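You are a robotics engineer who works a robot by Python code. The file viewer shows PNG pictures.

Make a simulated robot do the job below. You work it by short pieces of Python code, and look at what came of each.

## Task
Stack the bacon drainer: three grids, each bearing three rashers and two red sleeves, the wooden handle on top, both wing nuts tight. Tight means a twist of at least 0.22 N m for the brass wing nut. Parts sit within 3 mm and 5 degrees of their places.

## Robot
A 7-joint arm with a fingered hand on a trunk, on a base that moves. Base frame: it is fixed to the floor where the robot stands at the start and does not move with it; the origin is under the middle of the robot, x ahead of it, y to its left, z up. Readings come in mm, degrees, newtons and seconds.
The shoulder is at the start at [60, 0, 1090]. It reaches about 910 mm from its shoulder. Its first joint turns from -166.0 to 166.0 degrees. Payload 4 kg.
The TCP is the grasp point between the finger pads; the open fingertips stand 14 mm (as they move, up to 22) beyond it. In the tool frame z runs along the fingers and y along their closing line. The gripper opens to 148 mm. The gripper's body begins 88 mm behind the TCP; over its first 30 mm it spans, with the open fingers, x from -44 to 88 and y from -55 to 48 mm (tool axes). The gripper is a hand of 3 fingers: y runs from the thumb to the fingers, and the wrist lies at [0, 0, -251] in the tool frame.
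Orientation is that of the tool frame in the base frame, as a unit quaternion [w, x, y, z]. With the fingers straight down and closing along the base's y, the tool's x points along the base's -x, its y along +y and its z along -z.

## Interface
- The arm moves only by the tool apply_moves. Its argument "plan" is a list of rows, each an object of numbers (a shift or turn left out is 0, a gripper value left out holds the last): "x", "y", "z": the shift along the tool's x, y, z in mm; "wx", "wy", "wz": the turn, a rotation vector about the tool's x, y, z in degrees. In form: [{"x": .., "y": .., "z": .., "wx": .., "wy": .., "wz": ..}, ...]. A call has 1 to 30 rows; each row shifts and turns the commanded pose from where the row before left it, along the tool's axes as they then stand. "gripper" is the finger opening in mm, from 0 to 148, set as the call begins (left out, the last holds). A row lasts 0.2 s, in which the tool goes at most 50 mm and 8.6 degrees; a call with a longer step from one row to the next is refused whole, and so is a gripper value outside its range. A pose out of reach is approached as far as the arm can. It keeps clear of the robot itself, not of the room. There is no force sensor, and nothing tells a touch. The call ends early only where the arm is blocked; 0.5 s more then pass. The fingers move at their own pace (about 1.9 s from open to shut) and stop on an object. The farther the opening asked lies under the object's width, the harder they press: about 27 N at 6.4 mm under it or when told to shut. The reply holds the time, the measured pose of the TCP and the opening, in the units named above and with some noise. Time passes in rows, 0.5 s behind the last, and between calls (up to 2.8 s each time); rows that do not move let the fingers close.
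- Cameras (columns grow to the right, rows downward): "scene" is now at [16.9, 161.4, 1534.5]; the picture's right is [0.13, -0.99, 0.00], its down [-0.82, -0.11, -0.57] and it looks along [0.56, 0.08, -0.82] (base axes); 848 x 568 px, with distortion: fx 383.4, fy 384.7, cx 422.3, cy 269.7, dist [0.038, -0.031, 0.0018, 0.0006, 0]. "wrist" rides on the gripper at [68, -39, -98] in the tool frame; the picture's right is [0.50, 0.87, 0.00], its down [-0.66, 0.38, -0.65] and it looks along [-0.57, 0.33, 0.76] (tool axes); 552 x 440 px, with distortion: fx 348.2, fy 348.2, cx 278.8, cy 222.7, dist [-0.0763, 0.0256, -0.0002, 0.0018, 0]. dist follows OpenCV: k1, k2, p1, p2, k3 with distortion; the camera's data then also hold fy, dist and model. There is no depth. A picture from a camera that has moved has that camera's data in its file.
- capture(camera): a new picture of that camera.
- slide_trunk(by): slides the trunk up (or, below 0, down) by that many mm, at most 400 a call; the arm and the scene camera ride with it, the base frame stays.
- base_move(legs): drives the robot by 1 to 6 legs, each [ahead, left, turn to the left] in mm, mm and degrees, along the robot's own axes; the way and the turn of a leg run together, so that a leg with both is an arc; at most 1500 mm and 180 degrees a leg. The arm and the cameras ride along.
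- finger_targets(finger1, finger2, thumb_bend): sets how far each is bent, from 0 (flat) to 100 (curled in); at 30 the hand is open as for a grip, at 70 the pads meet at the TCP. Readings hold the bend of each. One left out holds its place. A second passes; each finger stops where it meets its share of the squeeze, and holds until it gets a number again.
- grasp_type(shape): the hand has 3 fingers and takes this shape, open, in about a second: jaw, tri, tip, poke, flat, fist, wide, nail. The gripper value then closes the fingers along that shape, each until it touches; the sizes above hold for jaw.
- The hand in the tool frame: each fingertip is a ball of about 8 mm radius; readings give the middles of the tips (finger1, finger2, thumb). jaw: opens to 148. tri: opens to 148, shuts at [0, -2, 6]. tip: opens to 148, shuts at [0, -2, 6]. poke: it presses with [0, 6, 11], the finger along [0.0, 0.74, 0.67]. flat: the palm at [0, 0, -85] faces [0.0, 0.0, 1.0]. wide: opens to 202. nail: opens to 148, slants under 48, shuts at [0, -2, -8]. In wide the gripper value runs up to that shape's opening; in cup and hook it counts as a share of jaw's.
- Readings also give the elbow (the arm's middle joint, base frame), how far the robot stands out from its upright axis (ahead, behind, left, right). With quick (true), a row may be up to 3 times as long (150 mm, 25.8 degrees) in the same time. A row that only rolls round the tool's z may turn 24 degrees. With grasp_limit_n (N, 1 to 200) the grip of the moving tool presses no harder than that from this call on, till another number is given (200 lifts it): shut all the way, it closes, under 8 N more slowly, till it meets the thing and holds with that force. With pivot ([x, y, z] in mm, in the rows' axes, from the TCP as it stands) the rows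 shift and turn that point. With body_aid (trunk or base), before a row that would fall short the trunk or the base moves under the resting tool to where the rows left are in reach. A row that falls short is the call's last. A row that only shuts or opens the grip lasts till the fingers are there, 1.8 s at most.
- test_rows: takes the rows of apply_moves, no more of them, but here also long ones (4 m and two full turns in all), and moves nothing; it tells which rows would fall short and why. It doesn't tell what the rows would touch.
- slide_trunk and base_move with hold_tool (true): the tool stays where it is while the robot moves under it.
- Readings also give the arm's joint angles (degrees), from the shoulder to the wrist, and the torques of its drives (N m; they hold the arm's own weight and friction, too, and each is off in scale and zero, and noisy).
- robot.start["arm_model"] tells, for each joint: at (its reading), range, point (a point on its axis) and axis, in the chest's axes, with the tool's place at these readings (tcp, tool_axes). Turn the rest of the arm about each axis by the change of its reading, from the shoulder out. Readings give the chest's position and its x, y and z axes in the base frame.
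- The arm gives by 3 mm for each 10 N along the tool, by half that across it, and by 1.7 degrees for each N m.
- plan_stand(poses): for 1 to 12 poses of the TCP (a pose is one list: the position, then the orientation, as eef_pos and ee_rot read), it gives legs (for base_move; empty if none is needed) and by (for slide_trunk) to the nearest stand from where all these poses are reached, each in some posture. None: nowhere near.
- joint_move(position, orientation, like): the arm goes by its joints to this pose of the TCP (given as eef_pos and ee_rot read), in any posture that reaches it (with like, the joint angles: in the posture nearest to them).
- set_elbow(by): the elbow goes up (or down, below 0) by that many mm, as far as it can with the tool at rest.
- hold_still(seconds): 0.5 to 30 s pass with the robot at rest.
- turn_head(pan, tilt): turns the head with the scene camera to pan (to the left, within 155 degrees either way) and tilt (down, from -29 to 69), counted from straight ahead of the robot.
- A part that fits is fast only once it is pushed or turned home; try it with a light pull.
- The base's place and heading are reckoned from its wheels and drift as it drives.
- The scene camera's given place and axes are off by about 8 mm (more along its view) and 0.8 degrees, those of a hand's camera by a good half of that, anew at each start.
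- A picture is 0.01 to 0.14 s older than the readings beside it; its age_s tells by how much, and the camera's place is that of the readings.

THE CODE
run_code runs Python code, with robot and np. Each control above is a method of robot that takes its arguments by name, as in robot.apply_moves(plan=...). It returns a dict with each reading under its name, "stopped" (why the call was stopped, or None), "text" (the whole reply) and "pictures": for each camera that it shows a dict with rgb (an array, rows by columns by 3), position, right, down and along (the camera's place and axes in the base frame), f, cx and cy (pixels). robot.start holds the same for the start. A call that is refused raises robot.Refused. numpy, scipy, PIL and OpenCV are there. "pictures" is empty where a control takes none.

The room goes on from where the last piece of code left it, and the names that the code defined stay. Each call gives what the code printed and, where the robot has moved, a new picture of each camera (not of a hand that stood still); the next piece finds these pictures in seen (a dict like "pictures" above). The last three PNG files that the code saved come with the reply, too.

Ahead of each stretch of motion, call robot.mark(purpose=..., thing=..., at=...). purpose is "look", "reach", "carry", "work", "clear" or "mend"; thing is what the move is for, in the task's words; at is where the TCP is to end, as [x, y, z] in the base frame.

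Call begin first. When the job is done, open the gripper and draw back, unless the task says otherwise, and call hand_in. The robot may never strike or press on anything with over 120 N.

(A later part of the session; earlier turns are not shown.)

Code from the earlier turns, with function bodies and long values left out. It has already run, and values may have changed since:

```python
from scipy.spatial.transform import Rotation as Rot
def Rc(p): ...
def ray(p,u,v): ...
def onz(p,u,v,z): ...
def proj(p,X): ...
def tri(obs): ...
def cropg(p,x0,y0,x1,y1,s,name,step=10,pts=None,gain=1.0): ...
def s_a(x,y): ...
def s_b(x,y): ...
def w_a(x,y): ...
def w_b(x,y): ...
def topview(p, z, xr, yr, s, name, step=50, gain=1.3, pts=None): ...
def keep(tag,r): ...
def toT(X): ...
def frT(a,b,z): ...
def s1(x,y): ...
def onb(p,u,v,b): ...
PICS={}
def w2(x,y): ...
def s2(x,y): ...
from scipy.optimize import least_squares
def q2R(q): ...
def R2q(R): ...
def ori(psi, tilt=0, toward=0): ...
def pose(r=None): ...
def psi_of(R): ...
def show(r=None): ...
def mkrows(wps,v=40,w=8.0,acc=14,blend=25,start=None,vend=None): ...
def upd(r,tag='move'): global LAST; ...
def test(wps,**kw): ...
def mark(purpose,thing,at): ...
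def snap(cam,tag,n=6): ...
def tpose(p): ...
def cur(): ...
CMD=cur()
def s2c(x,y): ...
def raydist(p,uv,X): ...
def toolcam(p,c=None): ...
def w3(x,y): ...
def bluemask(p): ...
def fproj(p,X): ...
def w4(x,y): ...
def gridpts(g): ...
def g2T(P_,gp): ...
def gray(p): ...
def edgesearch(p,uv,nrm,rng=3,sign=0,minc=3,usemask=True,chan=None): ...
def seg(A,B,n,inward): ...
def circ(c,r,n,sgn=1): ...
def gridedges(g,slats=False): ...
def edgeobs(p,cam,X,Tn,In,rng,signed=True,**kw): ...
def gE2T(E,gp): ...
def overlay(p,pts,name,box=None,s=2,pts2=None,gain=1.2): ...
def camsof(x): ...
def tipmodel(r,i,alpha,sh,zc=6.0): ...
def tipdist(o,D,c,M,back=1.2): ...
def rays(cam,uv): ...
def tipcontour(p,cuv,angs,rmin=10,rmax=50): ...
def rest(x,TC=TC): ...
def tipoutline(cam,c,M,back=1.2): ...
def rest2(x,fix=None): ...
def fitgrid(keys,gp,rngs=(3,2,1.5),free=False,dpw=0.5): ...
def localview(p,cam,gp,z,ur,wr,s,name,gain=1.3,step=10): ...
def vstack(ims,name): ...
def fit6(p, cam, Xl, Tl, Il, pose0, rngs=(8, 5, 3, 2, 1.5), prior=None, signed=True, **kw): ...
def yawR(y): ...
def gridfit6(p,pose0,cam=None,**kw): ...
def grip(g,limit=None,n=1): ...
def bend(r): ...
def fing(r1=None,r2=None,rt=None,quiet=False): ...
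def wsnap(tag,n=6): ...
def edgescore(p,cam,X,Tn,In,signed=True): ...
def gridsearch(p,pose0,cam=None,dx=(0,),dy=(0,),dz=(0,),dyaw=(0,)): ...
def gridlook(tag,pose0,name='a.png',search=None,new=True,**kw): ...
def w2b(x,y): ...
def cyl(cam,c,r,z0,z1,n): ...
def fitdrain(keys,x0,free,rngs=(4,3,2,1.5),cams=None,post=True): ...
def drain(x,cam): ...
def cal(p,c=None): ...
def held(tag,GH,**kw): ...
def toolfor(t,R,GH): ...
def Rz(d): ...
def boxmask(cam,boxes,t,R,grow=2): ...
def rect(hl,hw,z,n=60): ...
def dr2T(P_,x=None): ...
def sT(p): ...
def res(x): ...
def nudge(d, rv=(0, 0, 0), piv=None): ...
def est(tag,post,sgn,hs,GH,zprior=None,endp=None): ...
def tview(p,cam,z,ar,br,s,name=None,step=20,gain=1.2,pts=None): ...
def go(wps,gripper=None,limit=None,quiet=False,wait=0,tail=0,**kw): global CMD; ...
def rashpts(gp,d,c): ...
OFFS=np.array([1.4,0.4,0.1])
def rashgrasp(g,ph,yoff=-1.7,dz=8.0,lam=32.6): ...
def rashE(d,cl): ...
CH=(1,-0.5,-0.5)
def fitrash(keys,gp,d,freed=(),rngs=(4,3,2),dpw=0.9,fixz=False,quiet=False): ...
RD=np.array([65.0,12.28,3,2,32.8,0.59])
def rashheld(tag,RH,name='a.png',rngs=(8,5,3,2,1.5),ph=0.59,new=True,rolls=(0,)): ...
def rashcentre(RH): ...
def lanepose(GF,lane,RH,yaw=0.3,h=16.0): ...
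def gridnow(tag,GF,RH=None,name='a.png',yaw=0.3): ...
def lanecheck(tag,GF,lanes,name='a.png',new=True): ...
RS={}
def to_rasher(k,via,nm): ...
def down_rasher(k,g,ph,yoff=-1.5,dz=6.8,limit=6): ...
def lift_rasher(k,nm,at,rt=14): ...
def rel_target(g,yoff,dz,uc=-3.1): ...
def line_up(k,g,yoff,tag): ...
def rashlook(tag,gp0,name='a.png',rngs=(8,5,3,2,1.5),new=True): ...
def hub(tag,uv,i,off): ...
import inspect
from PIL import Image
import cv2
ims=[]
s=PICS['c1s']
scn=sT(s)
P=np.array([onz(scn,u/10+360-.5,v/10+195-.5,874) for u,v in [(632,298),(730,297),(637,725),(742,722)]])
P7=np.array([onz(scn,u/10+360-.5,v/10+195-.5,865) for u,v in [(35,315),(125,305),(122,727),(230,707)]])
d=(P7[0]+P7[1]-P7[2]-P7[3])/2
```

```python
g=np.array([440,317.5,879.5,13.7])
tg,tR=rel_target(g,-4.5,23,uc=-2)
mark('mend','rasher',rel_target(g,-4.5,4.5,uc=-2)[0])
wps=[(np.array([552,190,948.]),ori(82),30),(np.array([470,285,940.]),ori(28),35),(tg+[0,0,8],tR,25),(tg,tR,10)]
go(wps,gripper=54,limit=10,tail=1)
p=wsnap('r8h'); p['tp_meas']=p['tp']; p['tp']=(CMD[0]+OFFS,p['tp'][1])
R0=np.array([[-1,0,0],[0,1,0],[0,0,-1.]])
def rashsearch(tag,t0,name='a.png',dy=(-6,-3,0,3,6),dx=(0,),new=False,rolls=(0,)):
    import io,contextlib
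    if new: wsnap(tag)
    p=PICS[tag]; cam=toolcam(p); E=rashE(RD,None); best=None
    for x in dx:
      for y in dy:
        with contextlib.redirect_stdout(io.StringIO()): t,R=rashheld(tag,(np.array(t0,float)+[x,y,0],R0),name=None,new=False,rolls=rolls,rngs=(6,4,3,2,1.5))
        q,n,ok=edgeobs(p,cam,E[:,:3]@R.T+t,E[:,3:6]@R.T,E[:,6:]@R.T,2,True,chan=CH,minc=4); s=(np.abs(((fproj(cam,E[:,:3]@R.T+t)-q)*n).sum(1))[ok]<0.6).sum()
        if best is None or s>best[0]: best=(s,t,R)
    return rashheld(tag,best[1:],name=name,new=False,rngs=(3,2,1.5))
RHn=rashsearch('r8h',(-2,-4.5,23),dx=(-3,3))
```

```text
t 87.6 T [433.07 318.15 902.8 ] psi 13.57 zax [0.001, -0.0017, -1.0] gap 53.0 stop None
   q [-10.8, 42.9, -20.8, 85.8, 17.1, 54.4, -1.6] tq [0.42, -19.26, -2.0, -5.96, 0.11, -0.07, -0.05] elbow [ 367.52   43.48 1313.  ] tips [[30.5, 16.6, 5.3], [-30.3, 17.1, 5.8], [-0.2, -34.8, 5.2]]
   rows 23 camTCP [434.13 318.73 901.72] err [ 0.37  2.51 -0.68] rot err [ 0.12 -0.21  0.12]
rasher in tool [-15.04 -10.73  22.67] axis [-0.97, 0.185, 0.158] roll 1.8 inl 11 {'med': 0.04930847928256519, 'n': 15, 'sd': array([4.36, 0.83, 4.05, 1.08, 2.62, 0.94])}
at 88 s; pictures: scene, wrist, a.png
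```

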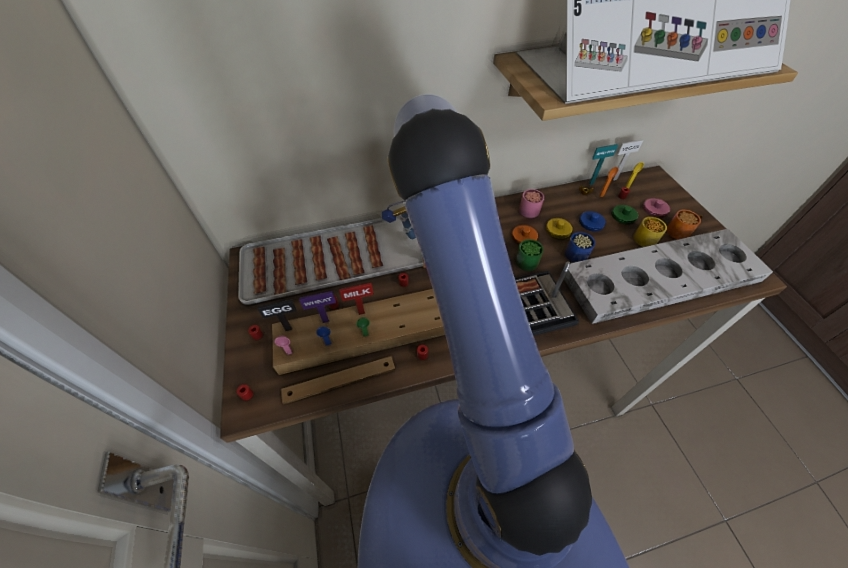

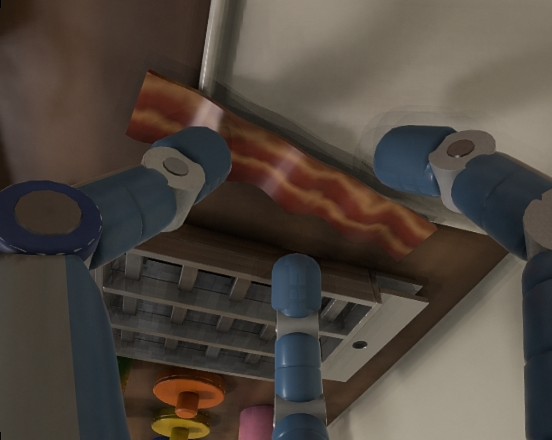

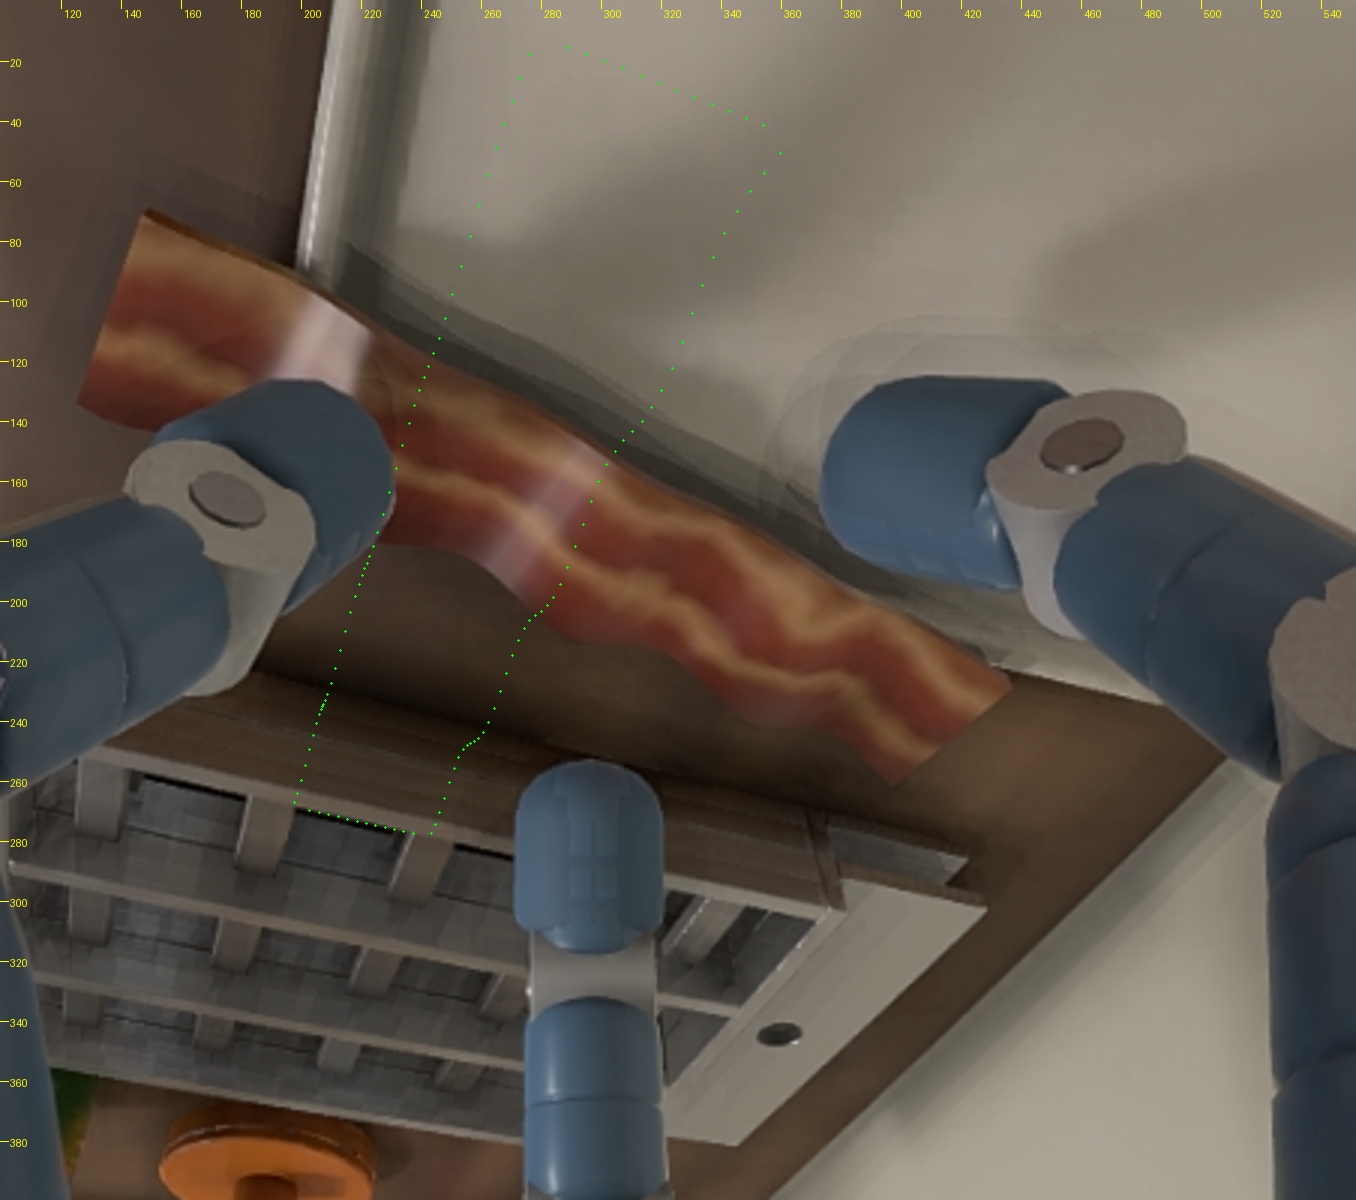

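```python
RID=np.array([[-1,0,0],[0,1,0],[0,0,-1.]])
R0=np.array([[0,-1,0],[-1,0,0],[0,0,-1.]])
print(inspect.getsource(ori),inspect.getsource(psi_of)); print(ori(0),ori(90),psi_of(CMD[1]))
import types,builtins,dis
used={}
def names(co):
    s={i.argval for i in dis.get_instructions(co) if i.opname=='LOAD_GLOBAL'}
    for c in co.co_consts:
        if isinstance(c,types.CodeType): s|=names(c)
    return s
G_=globals()
for n_,f_ in list(G_.items()):
    if isinstance(f_,types.FunctionType) and f_.__globals__ is G_:
        for m_ in names(f_.__code__):
            if m_ in G_ and not callable(G_[m_]) and not isinstance(G_[m_],types.ModuleType): used.setdefault(m_,[]).append(n_)
print(used)
print([n_ for n_,f_ in G_.items() if isinstance(f_,types.FunctionType)])
def rashsearch(tag,t0,name='a.png',dy=(-6,-3,0,3,6),dx=(0,),new=False,rolls=(0,),Rs=None):
    import io,contextlib
    if new: wsnap(tag)
    p=PICS[tag]; cam=toolcam(p); E=rashE(RD,None); best=None; Rs=RID if Rs is None else Rs
    for x in dx:
      for y in dy:
        with contextlib.redirect_stdout(io.StringIO()): t,R=rashheld(tag,(np.array(t0,float)+[x,y,0],Rs),name=None,new=False,rolls=rolls,rngs=(6,4,3,2,1.5))
        q,n,ok=edgeobs(p,cam,E[:,:3]@R.T+t,E[:,3:6]@R.T,E[:,6:]@R.T,2,True,chan=CH,minc=4); s=(np.abs(((fproj(cam,E[:,:3]@R.T+t)-q)*n).sum(1))[ok]<0.6).sum()
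        if best is None or s>best[0]: best=(s,t,R)
    return rashheld(tag,best[1:],name=name,new=False,rngs=(3,2,1.5))
tp,Rt=PICS['r8h']['tp']
RHn=rashsearch('r8h',Rt.T@(g[:3]-tp),dx=(-4,0,4),dy=(-4,0,4),Rs=Rt.T@yawR(g[3]))
print(tp+Rt@RHn[0],Rt@RHn[1])
```

```text
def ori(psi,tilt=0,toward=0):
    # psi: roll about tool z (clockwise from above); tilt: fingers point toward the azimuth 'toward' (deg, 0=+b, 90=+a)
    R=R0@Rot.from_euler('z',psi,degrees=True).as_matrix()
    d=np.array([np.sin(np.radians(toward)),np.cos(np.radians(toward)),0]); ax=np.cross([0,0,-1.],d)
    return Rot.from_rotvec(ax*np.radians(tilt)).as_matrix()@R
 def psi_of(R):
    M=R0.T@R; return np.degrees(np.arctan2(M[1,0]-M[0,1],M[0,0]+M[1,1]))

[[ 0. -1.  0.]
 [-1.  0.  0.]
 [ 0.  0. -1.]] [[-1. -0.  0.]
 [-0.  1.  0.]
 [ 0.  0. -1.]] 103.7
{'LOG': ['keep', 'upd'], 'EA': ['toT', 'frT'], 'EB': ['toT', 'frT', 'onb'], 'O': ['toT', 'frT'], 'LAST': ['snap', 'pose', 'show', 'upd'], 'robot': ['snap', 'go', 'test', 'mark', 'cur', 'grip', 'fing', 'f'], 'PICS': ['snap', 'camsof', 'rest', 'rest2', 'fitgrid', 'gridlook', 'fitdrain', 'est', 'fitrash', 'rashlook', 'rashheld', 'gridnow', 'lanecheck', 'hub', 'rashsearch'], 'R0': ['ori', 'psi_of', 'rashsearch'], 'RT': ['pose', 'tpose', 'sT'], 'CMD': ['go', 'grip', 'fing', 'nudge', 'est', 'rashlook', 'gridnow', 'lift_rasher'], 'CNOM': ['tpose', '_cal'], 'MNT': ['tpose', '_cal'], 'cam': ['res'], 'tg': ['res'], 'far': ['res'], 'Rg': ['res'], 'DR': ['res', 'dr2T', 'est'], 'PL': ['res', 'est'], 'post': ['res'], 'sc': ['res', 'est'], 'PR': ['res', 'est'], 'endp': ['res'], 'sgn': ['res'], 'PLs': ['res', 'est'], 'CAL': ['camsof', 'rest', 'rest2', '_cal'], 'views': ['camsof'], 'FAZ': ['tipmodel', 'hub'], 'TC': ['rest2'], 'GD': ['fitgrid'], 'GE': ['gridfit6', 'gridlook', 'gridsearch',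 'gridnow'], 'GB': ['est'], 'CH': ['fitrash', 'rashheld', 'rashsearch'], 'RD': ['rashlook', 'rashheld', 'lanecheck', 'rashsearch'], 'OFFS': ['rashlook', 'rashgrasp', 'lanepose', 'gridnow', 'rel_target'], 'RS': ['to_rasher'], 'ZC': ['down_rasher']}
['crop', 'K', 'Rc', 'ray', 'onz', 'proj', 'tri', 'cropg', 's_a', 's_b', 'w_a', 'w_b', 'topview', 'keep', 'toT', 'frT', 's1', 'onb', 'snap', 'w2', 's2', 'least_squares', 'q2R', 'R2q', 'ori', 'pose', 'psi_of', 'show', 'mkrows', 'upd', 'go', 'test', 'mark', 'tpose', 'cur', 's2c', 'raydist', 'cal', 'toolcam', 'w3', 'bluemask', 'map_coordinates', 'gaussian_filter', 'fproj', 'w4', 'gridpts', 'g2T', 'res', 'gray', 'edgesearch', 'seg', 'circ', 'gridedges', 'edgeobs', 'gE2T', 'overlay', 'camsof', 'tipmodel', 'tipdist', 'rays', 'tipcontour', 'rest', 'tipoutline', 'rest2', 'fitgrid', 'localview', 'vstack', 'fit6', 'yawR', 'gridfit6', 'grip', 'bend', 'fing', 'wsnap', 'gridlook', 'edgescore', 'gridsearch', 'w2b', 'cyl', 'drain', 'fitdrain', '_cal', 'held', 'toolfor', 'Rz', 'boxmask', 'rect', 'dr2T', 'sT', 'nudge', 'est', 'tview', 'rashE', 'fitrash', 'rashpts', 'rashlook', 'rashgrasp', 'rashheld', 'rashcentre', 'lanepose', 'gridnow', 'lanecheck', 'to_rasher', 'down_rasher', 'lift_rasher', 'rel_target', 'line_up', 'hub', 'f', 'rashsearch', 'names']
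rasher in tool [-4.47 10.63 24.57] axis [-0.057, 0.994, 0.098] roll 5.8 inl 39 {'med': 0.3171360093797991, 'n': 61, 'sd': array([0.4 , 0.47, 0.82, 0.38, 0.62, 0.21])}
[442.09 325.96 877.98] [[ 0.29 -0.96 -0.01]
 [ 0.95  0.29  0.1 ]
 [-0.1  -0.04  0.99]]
at 88 s; pictures: a.png
```

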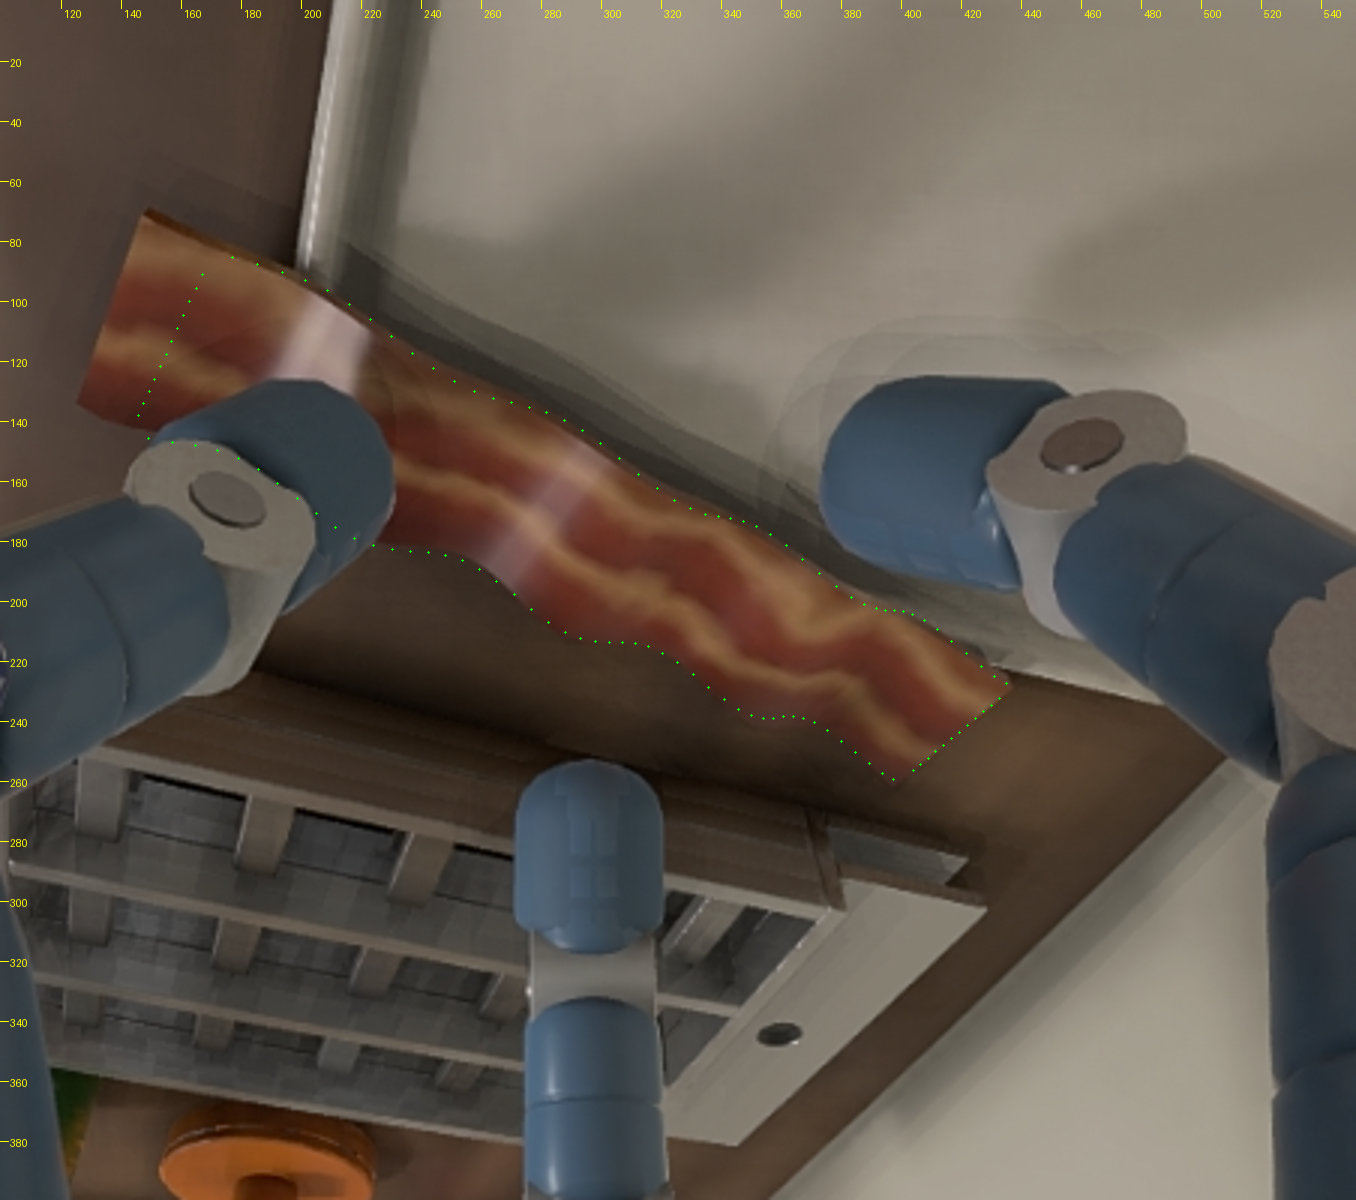

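```python
def rashcorners(tag,px,t0,R0_):
    cam_=toolcam(PICS[tag]); hl,hw,A,_,lam,ph=RD; k_=2*np.pi/lam
    Cn=np.array([[su*hl,sv*hw,A*(np.cos(k_*su*hl+ph)-1)] for su,sv in[(-1,1),(-1,-1),(1,1),(1,-1)]])
    fn=lambda x:(fproj(cam_,Cn@(Rot.from_rotvec(x[3:]).as_matrix()@R0_).T+x[:3])-px).ravel()
    so=least_squares(fn,np.r_[t0,0,0,0]); print('res',so.fun.round(1)); return so.x[:3],Rot.from_rotvec(so.x[3:]).as_matrix()@R0_
r_=rashcorners('r8h',np.array([(148.2,69.2),(125.2,133.5),(436.8,228.2),(397.2,260.8)]),Rt.T@(g[:3]-tp),Rt.T@yawR(g[3]))
print(tp+Rt@r_[0],Rt@r_[1])
RHn=rashheld('r8h',r_,new=False,rngs=(3,2,1.5))
print(tp+Rt@RHn[0],(Rt@RHn[1]).round(3).tolist())
```

```text
res [ 0.3  0.5 -0.5 -0.5 -0.1 -0.1  0.3  0. ]
[438.95 319.6  880.42] [[ 0.27 -0.96 -0.01]
 [ 0.96  0.27  0.04]
 [-0.04 -0.02  1.  ]]
rasher in tool [-3.07  3.6  22.  ] axis [-0.018, 0.999, 0.034] roll 1.9 inl 40 {'med': 0.14696645704549605, 'n': 54, 'sd': array([0.17, 0.12, 0.34, 0.38, 0.47, 0.19])}
[439.06 319.45 880.52] [[0.252, -0.967, 0.024], [0.967, 0.253, 0.026], [-0.031, 0.016, 0.999]]
at 88 s; pictures: a.png
```

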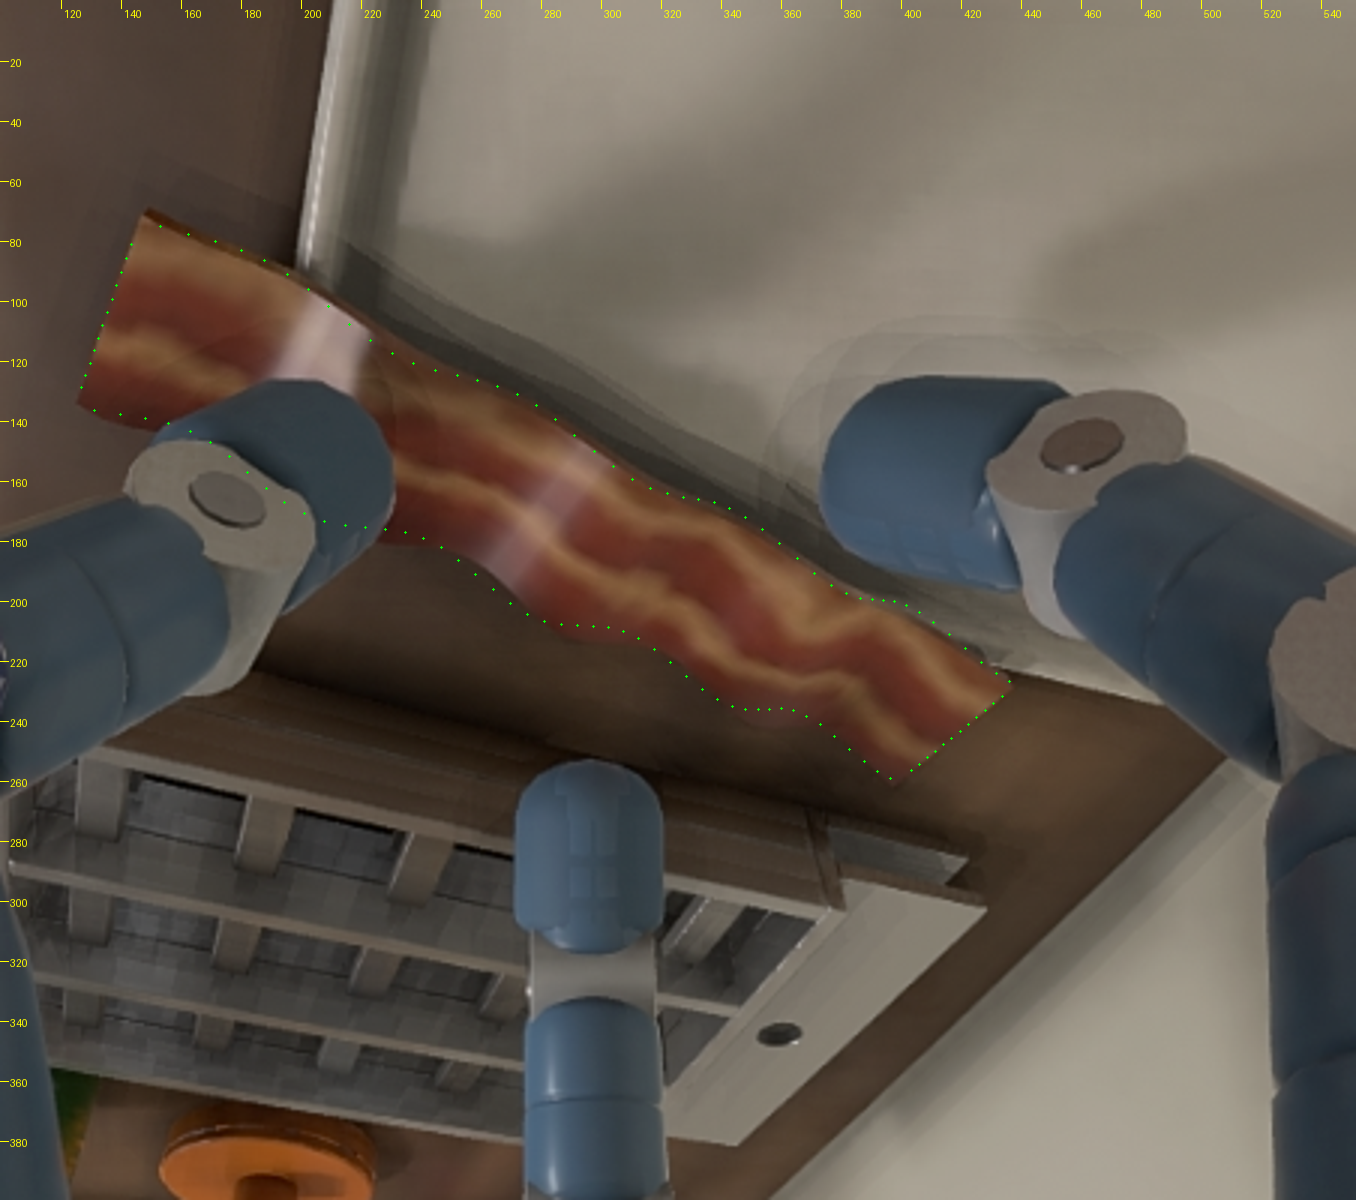

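```python
def roll(deg,step=22,gripper=None,limit=None,tail=0,quiet=False):
    global CMD
    n=int(np.ceil(abs(deg)/step-1e-9)); a={'plan':[{'wz':deg/n}]*n+[{'x':0}]*tail}
    if gripper is not None: a['gripper']=float(gripper)
    if limit: a['grasp_limit_n']=limit
    r=upd(robot.apply_moves(**a)); CMD=(CMD[0],CMD[1]@Rot.from_euler('z',deg,degrees=True).as_matrix())
    if r['stopped']: print('STOPPED',r['text']); CMD=cur()
    if not quiet: show()
    return r
g=np.array([439.1,319.5,880.3,15.0])
roll(15-103.7,step=18)
tg,tR=rel_target(g,-4.8,21.5,uc=-1.5); print(tg-CMD[0])
go([(tg,tR,8)],blend=5,tail=1)
RHn=rashsearch('r8i',(-1.5,-4.8,21.5),dy=(-3,0,3),dx=(-2,2),new=True)
```

```text
t 89.0 T [434.46 317.55 903.1 ] psi 14.51 zax [0.0014, -0.0025, -1.0] gap 53.0 stop None
   q [3.9, 41.1, 1.2, 85.8, -1.1, 53.1, -78.2] tq [0.35, -18.86, 0.14, -6.29, -0.1, -0.01, 0.03] elbow [ 420.25   39.8  1318.7 ] tips [[30.5, 16.6, 5.3], [-30.3, 17.1, 5.8], [-0.2, -34.8, 5.2]]
[-1.08  2.67 -0.7 ]
t 89.4 T [432.99 318.59 903.5 ] psi 14.74 zax [0.0019, -0.0005, -1.0] gap 53.0 stop None
   q [3.8, 41.6, 1.2, 85.2, -1.1, 53.3, -77.9] tq [0.23, -19.42, 0.48, -6.27, -0.03, -0.03, 0.0] elbow [ 419.62   41.23 1315.2 ] tips [[30.5, 16.6, 5.3], [-30.3, 17.1, 5.8], [-0.2, -34.8, 5.2]]
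   rows 2 camTCP [433.41 319.15 901.09] err [ 0.73  0.26 -0.61] rot err [ 0.15 -0.03  0.29]
rasher in tool [-1.01 -2.06 21.83] axis [-1.0, 0.011, 0.017] roll 6.5 inl 60 {'med': 0.187008856534571, 'n': 72, 'sd': array([0.05, 0.18, 0.43, 0.87, 0.39, 0.18])}
at 89 s; pictures: scene, wrist, a.png
```

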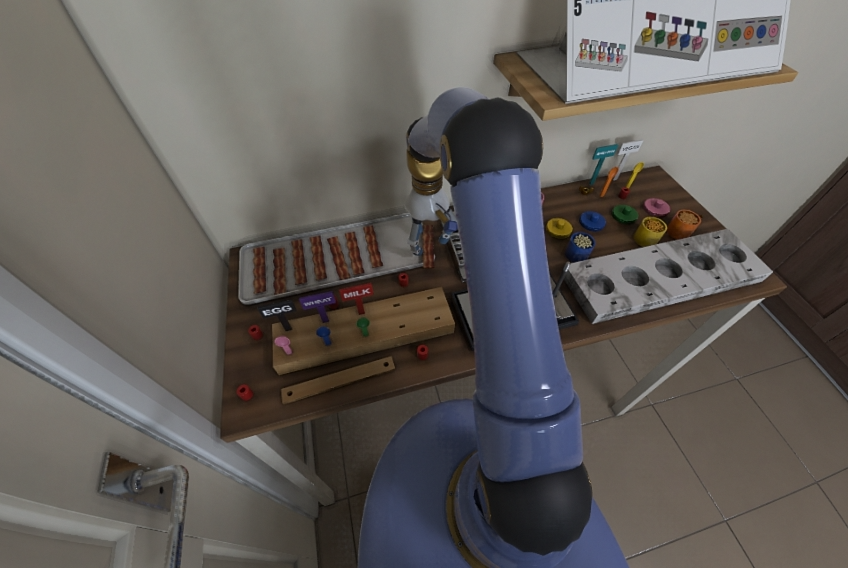

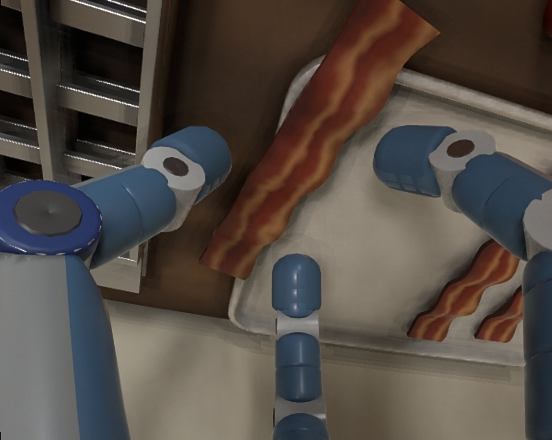

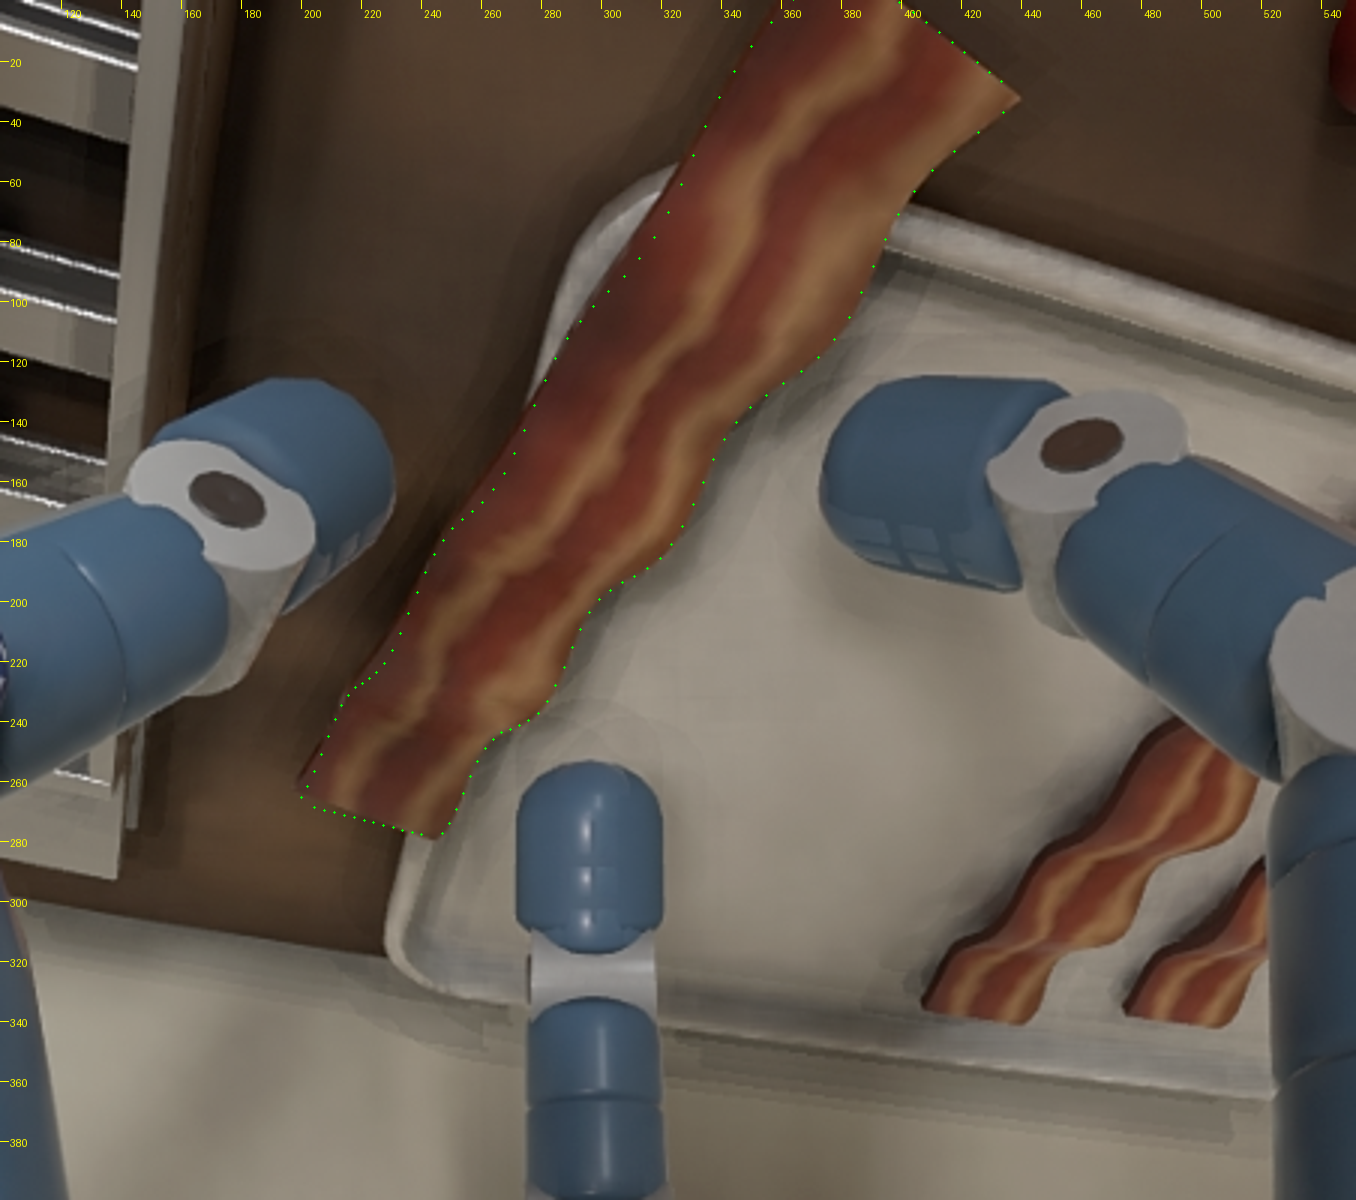

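```python
def tshift(d): return CMD[0]+CMD[1]@np.array(d,float),CMD[1]
go([(*tshift((0,2.8,3)),4),(*tshift((0,2.8,17.3)),5)],blend=8,tail=1)
fing(None,None,7)
RHn=rashsearch('r8j',(-1,-2,4.5),dy=(-2,0,2),new=True)
```

```text
t 90.9 T [429.97 320.4  886.6 ] psi 14.74 zax [0.0019, -0.0005, -1.0] gap 53.0 stop None
   q [2.5, 43.2, -0.4, 85.5, 0.2, 51.3, -78.5] tq [0.66, -19.18, 0.6, -6.51, 0.0, 0.0, -0.05] elbow [ 414.28   48.38 1312.5 ] tips [[30.5, 16.6, 5.3], [-30.3, 17.1, 5.8], [-0.2, -34.8, 5.2]]
   rows 6 camTCP [429.91 320.04 884.79] err [-0.06  0.42  0.39] rot err [ 0.   -0.05  0.13]
t 92.2 T [429.97 320.4  886.8 ] psi 14.74 zax [0.0019, -0.0005, -1.0] gap 34.1 stop None
   q [2.5, 43.1, -0.4, 85.5, 0.2, 51.3, -78.5] tq [0.3, -19.53, 0.54, -6.29, 0.02, -0.01, -0.01] elbow [ 414.28   48.38 1312.5 ] tips [[30.7, 18.2, 6.3], [-29.7, 18.1, 6.4], [0.2, -20.3, 9.2]]
   bend [55.0, 55.0, 67.0] camTCP [429.94 320.08 885.02] err [-0.03  0.47  0.62] rot err [ 0.03 -0.06  0.13]
rasher in tool [-1.09 -0.41  5.82] axis [-1.0, 0.007, 0.011] roll 0.6 inl 52 {'med': 0.19975756370225747, 'n': 68, 'sd': array([0.04, 0.11, 0.31, 0.61, 0.27, 0.13])}
at 92 s; pictures: scene, wrist, a.png
```

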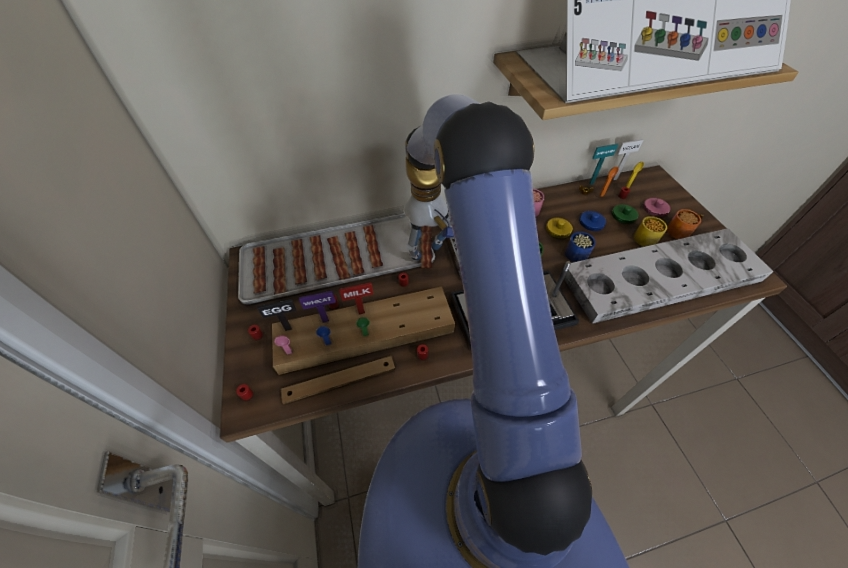

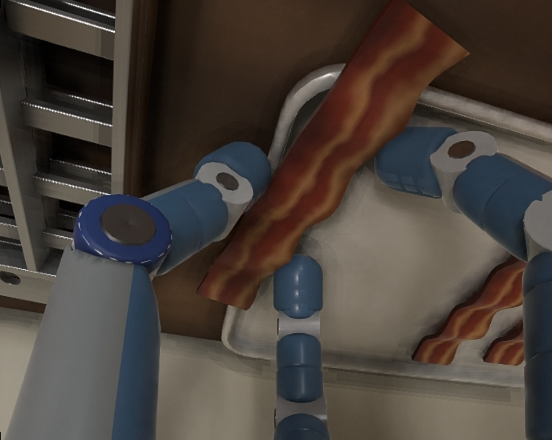

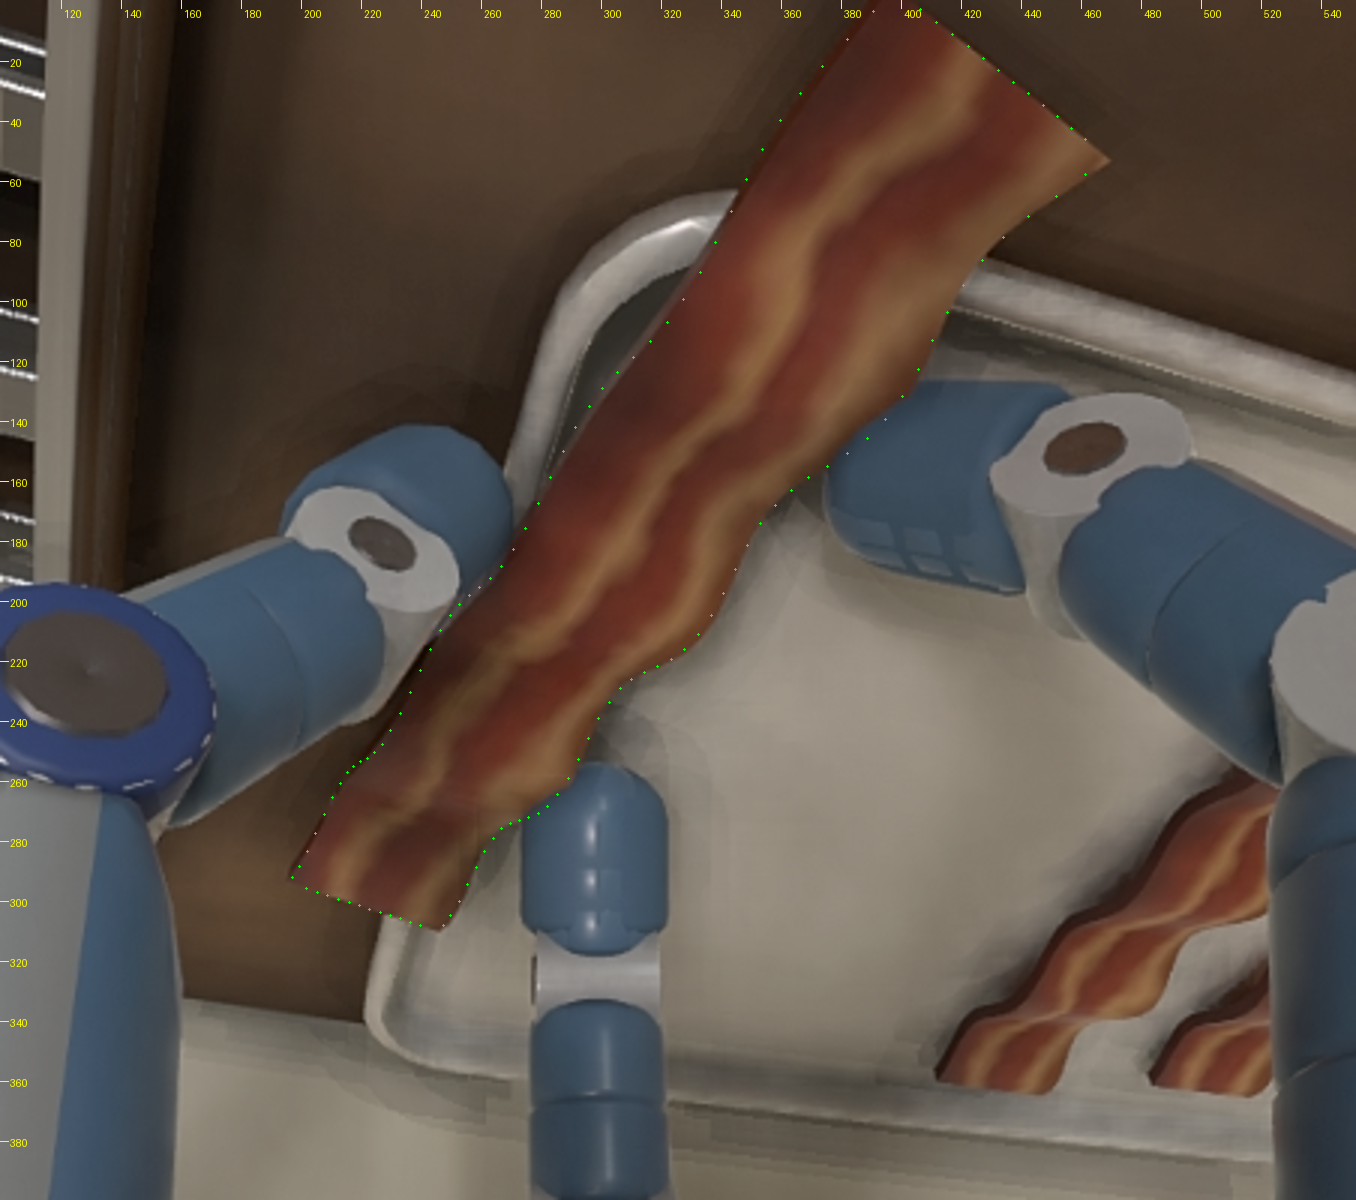

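```python
mark('carry','rasher',(561,114,900))
go([(CMD[0]+[0,0,12],CMD[1],7),(CMD[0]+[6,-6,34],CMD[1],14)],blend=15,tail=1)
RHn=rashheld('r8k',RHn,rolls=(0,-15,15))
```

```text
t 93.7 T [435.49 314.96 920.2 ] psi 14.74 zax [0.0019, -0.0005, -1.0] gap 33.7 stop None
   q [3.2, 39.3, -0.2, 85.8, 0.1, 54.9, -79.0] tq [0.26, -18.5, 0.41, -6.8, -0.03, 0.05, -0.01] elbow [ 415.81   29.74 1326.9 ] tips [[30.4, 19.6, 5.7], [-30.4, 18.7, 5.8], [0.2, -18.6, 8.6]]
   rows 6 camTCP [435.17 315.52 918.63] err [-0.8   1.9   0.23] rot err [ 0.03 -0.02  0.16]
rasher in tool [-1.14  1.11  5.7 ] axis [-1.0, -0.003, 0.008] roll -0.6 inl 47 {'med': 0.15010940695155042, 'n': 64, 'sd': array([0.03, 0.13, 0.28, 0.55, 0.26, 0.15])}
at 94 s; pictures: scene, wrist, a.png
```

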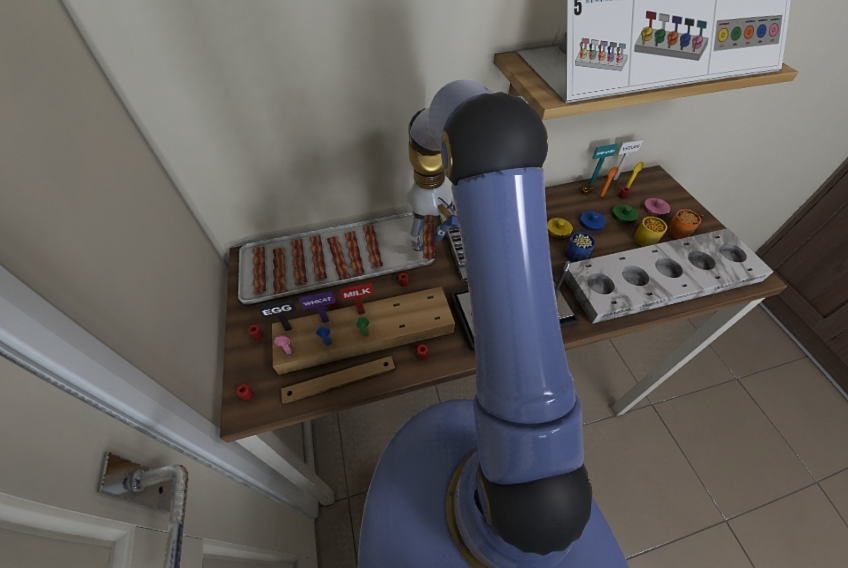

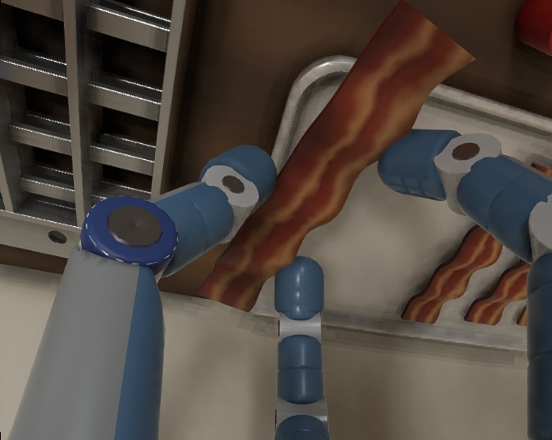

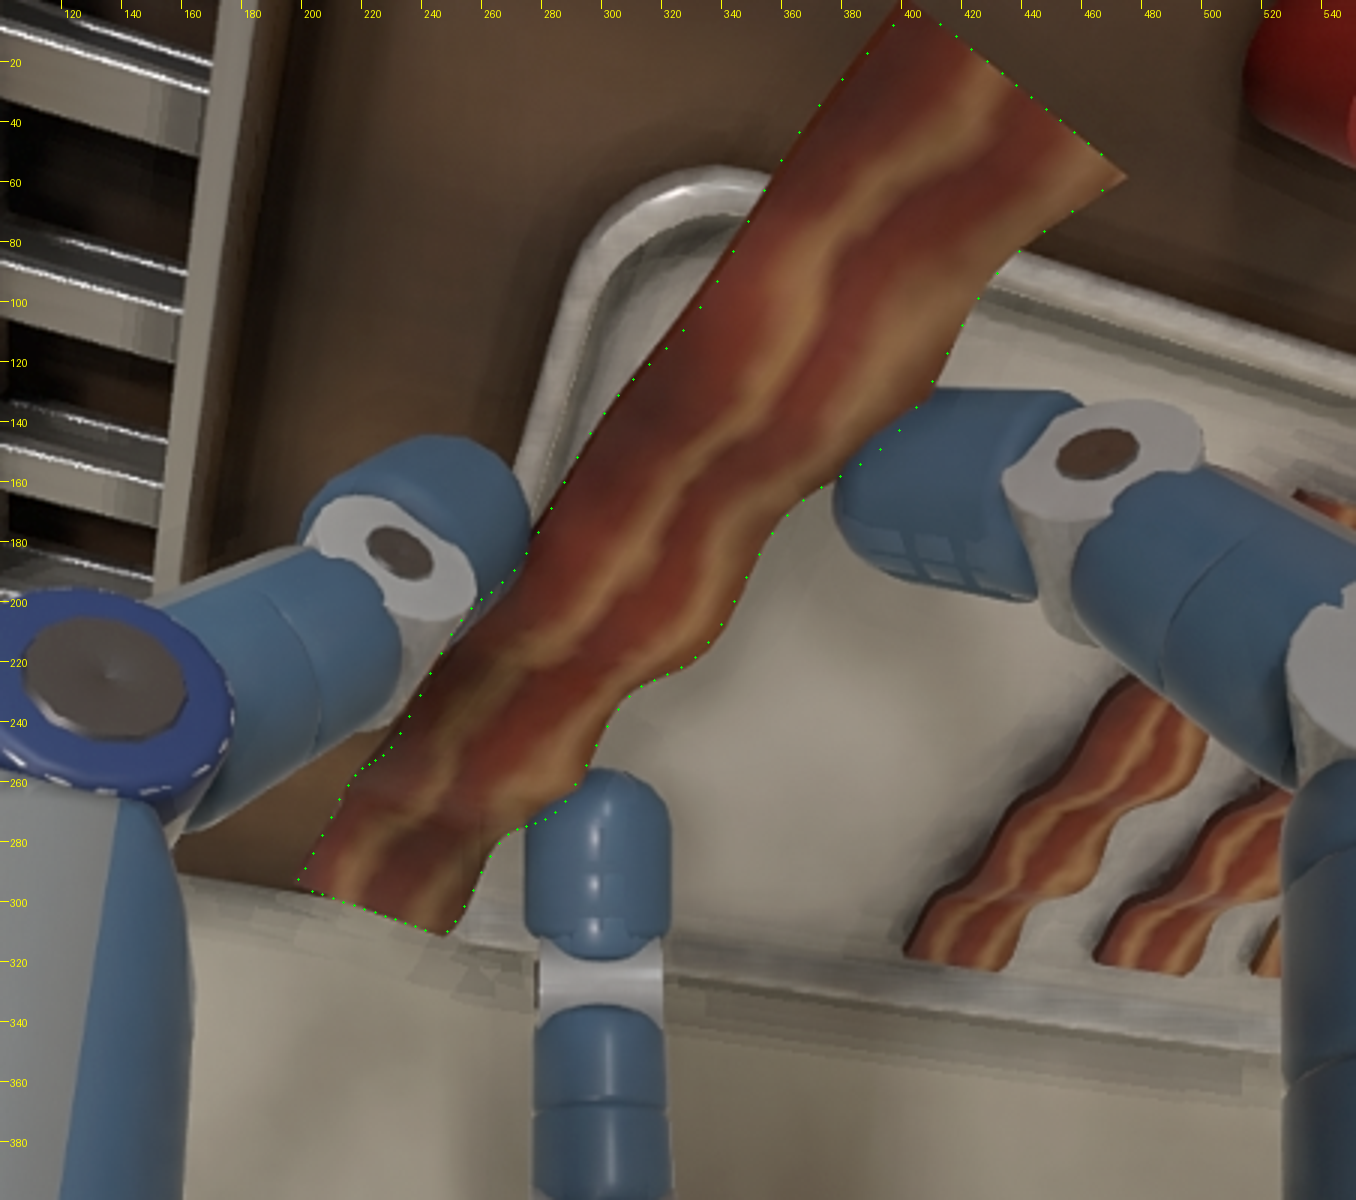

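```python
RH=RHn
GF1=np.array([562.6,112.9,881.3])
tg,tR=lanepose(GF1,0,RH,h=17.5)
print(tg,psi_of(tR))
wps=[(np.array([465,280,946.]),ori(32),25),(np.array([550,205,946.]),ori(80),32),(tg+[0,0,12],tR,24)]
go(wps,tail=1)
RH=rashheld('r8l',RH,name='b.png',rngs=(4,3,2,1.5))
t,yw=gridnow('r8l',GF1,RH)
```

```text
[560.07 111.34 906.7 ] 89.54024857875051
t 96.8 T [561.36 111.8  920.5 ] psi 89.17 zax [-0.0032, -0.0024, -1.0] gap 33.7 stop None
   q [8.6, 17.5, -19.6, 125.0, 9.2, 39.1, -35.5] tq [0.19, -10.95, -0.6, -5.56, -0.09, 0.03, 0.02] elbow [ 432.94  -79.93 1401.3 ] tips [[30.4, 19.6, 5.7], [-30.4, 18.7, 5.8], [0.2, -18.6, 8.6]]
   rows 15 camTCP [561.18 110.27 919.67] err [ 1.11 -1.07  0.97] rot err [-0.15  0.11  0.28]
rasher in tool [-1.18  0.83  5.65] axis [-1.0, -0.006, 0.006] roll -2.0 inl 58 {'med': 0.19964459811451016, 'n': 78, 'sd': array([0.04, 0.1 , 0.26, 0.46, 0.25, 0.13])}
grid (command frame) [563.43 115.17 881.49] yaw 0.41 {'med': 0.11842014289836067, 'n': 98, 'sd': array([0.05, 0.03, 0.11, 0.12, 0.08, 0.06])}
  rasher in grid [-0.75 -2.43 37.3 ] yaw -0.04
at 97 s; pictures: scene, wrist, b.png, a.png
```

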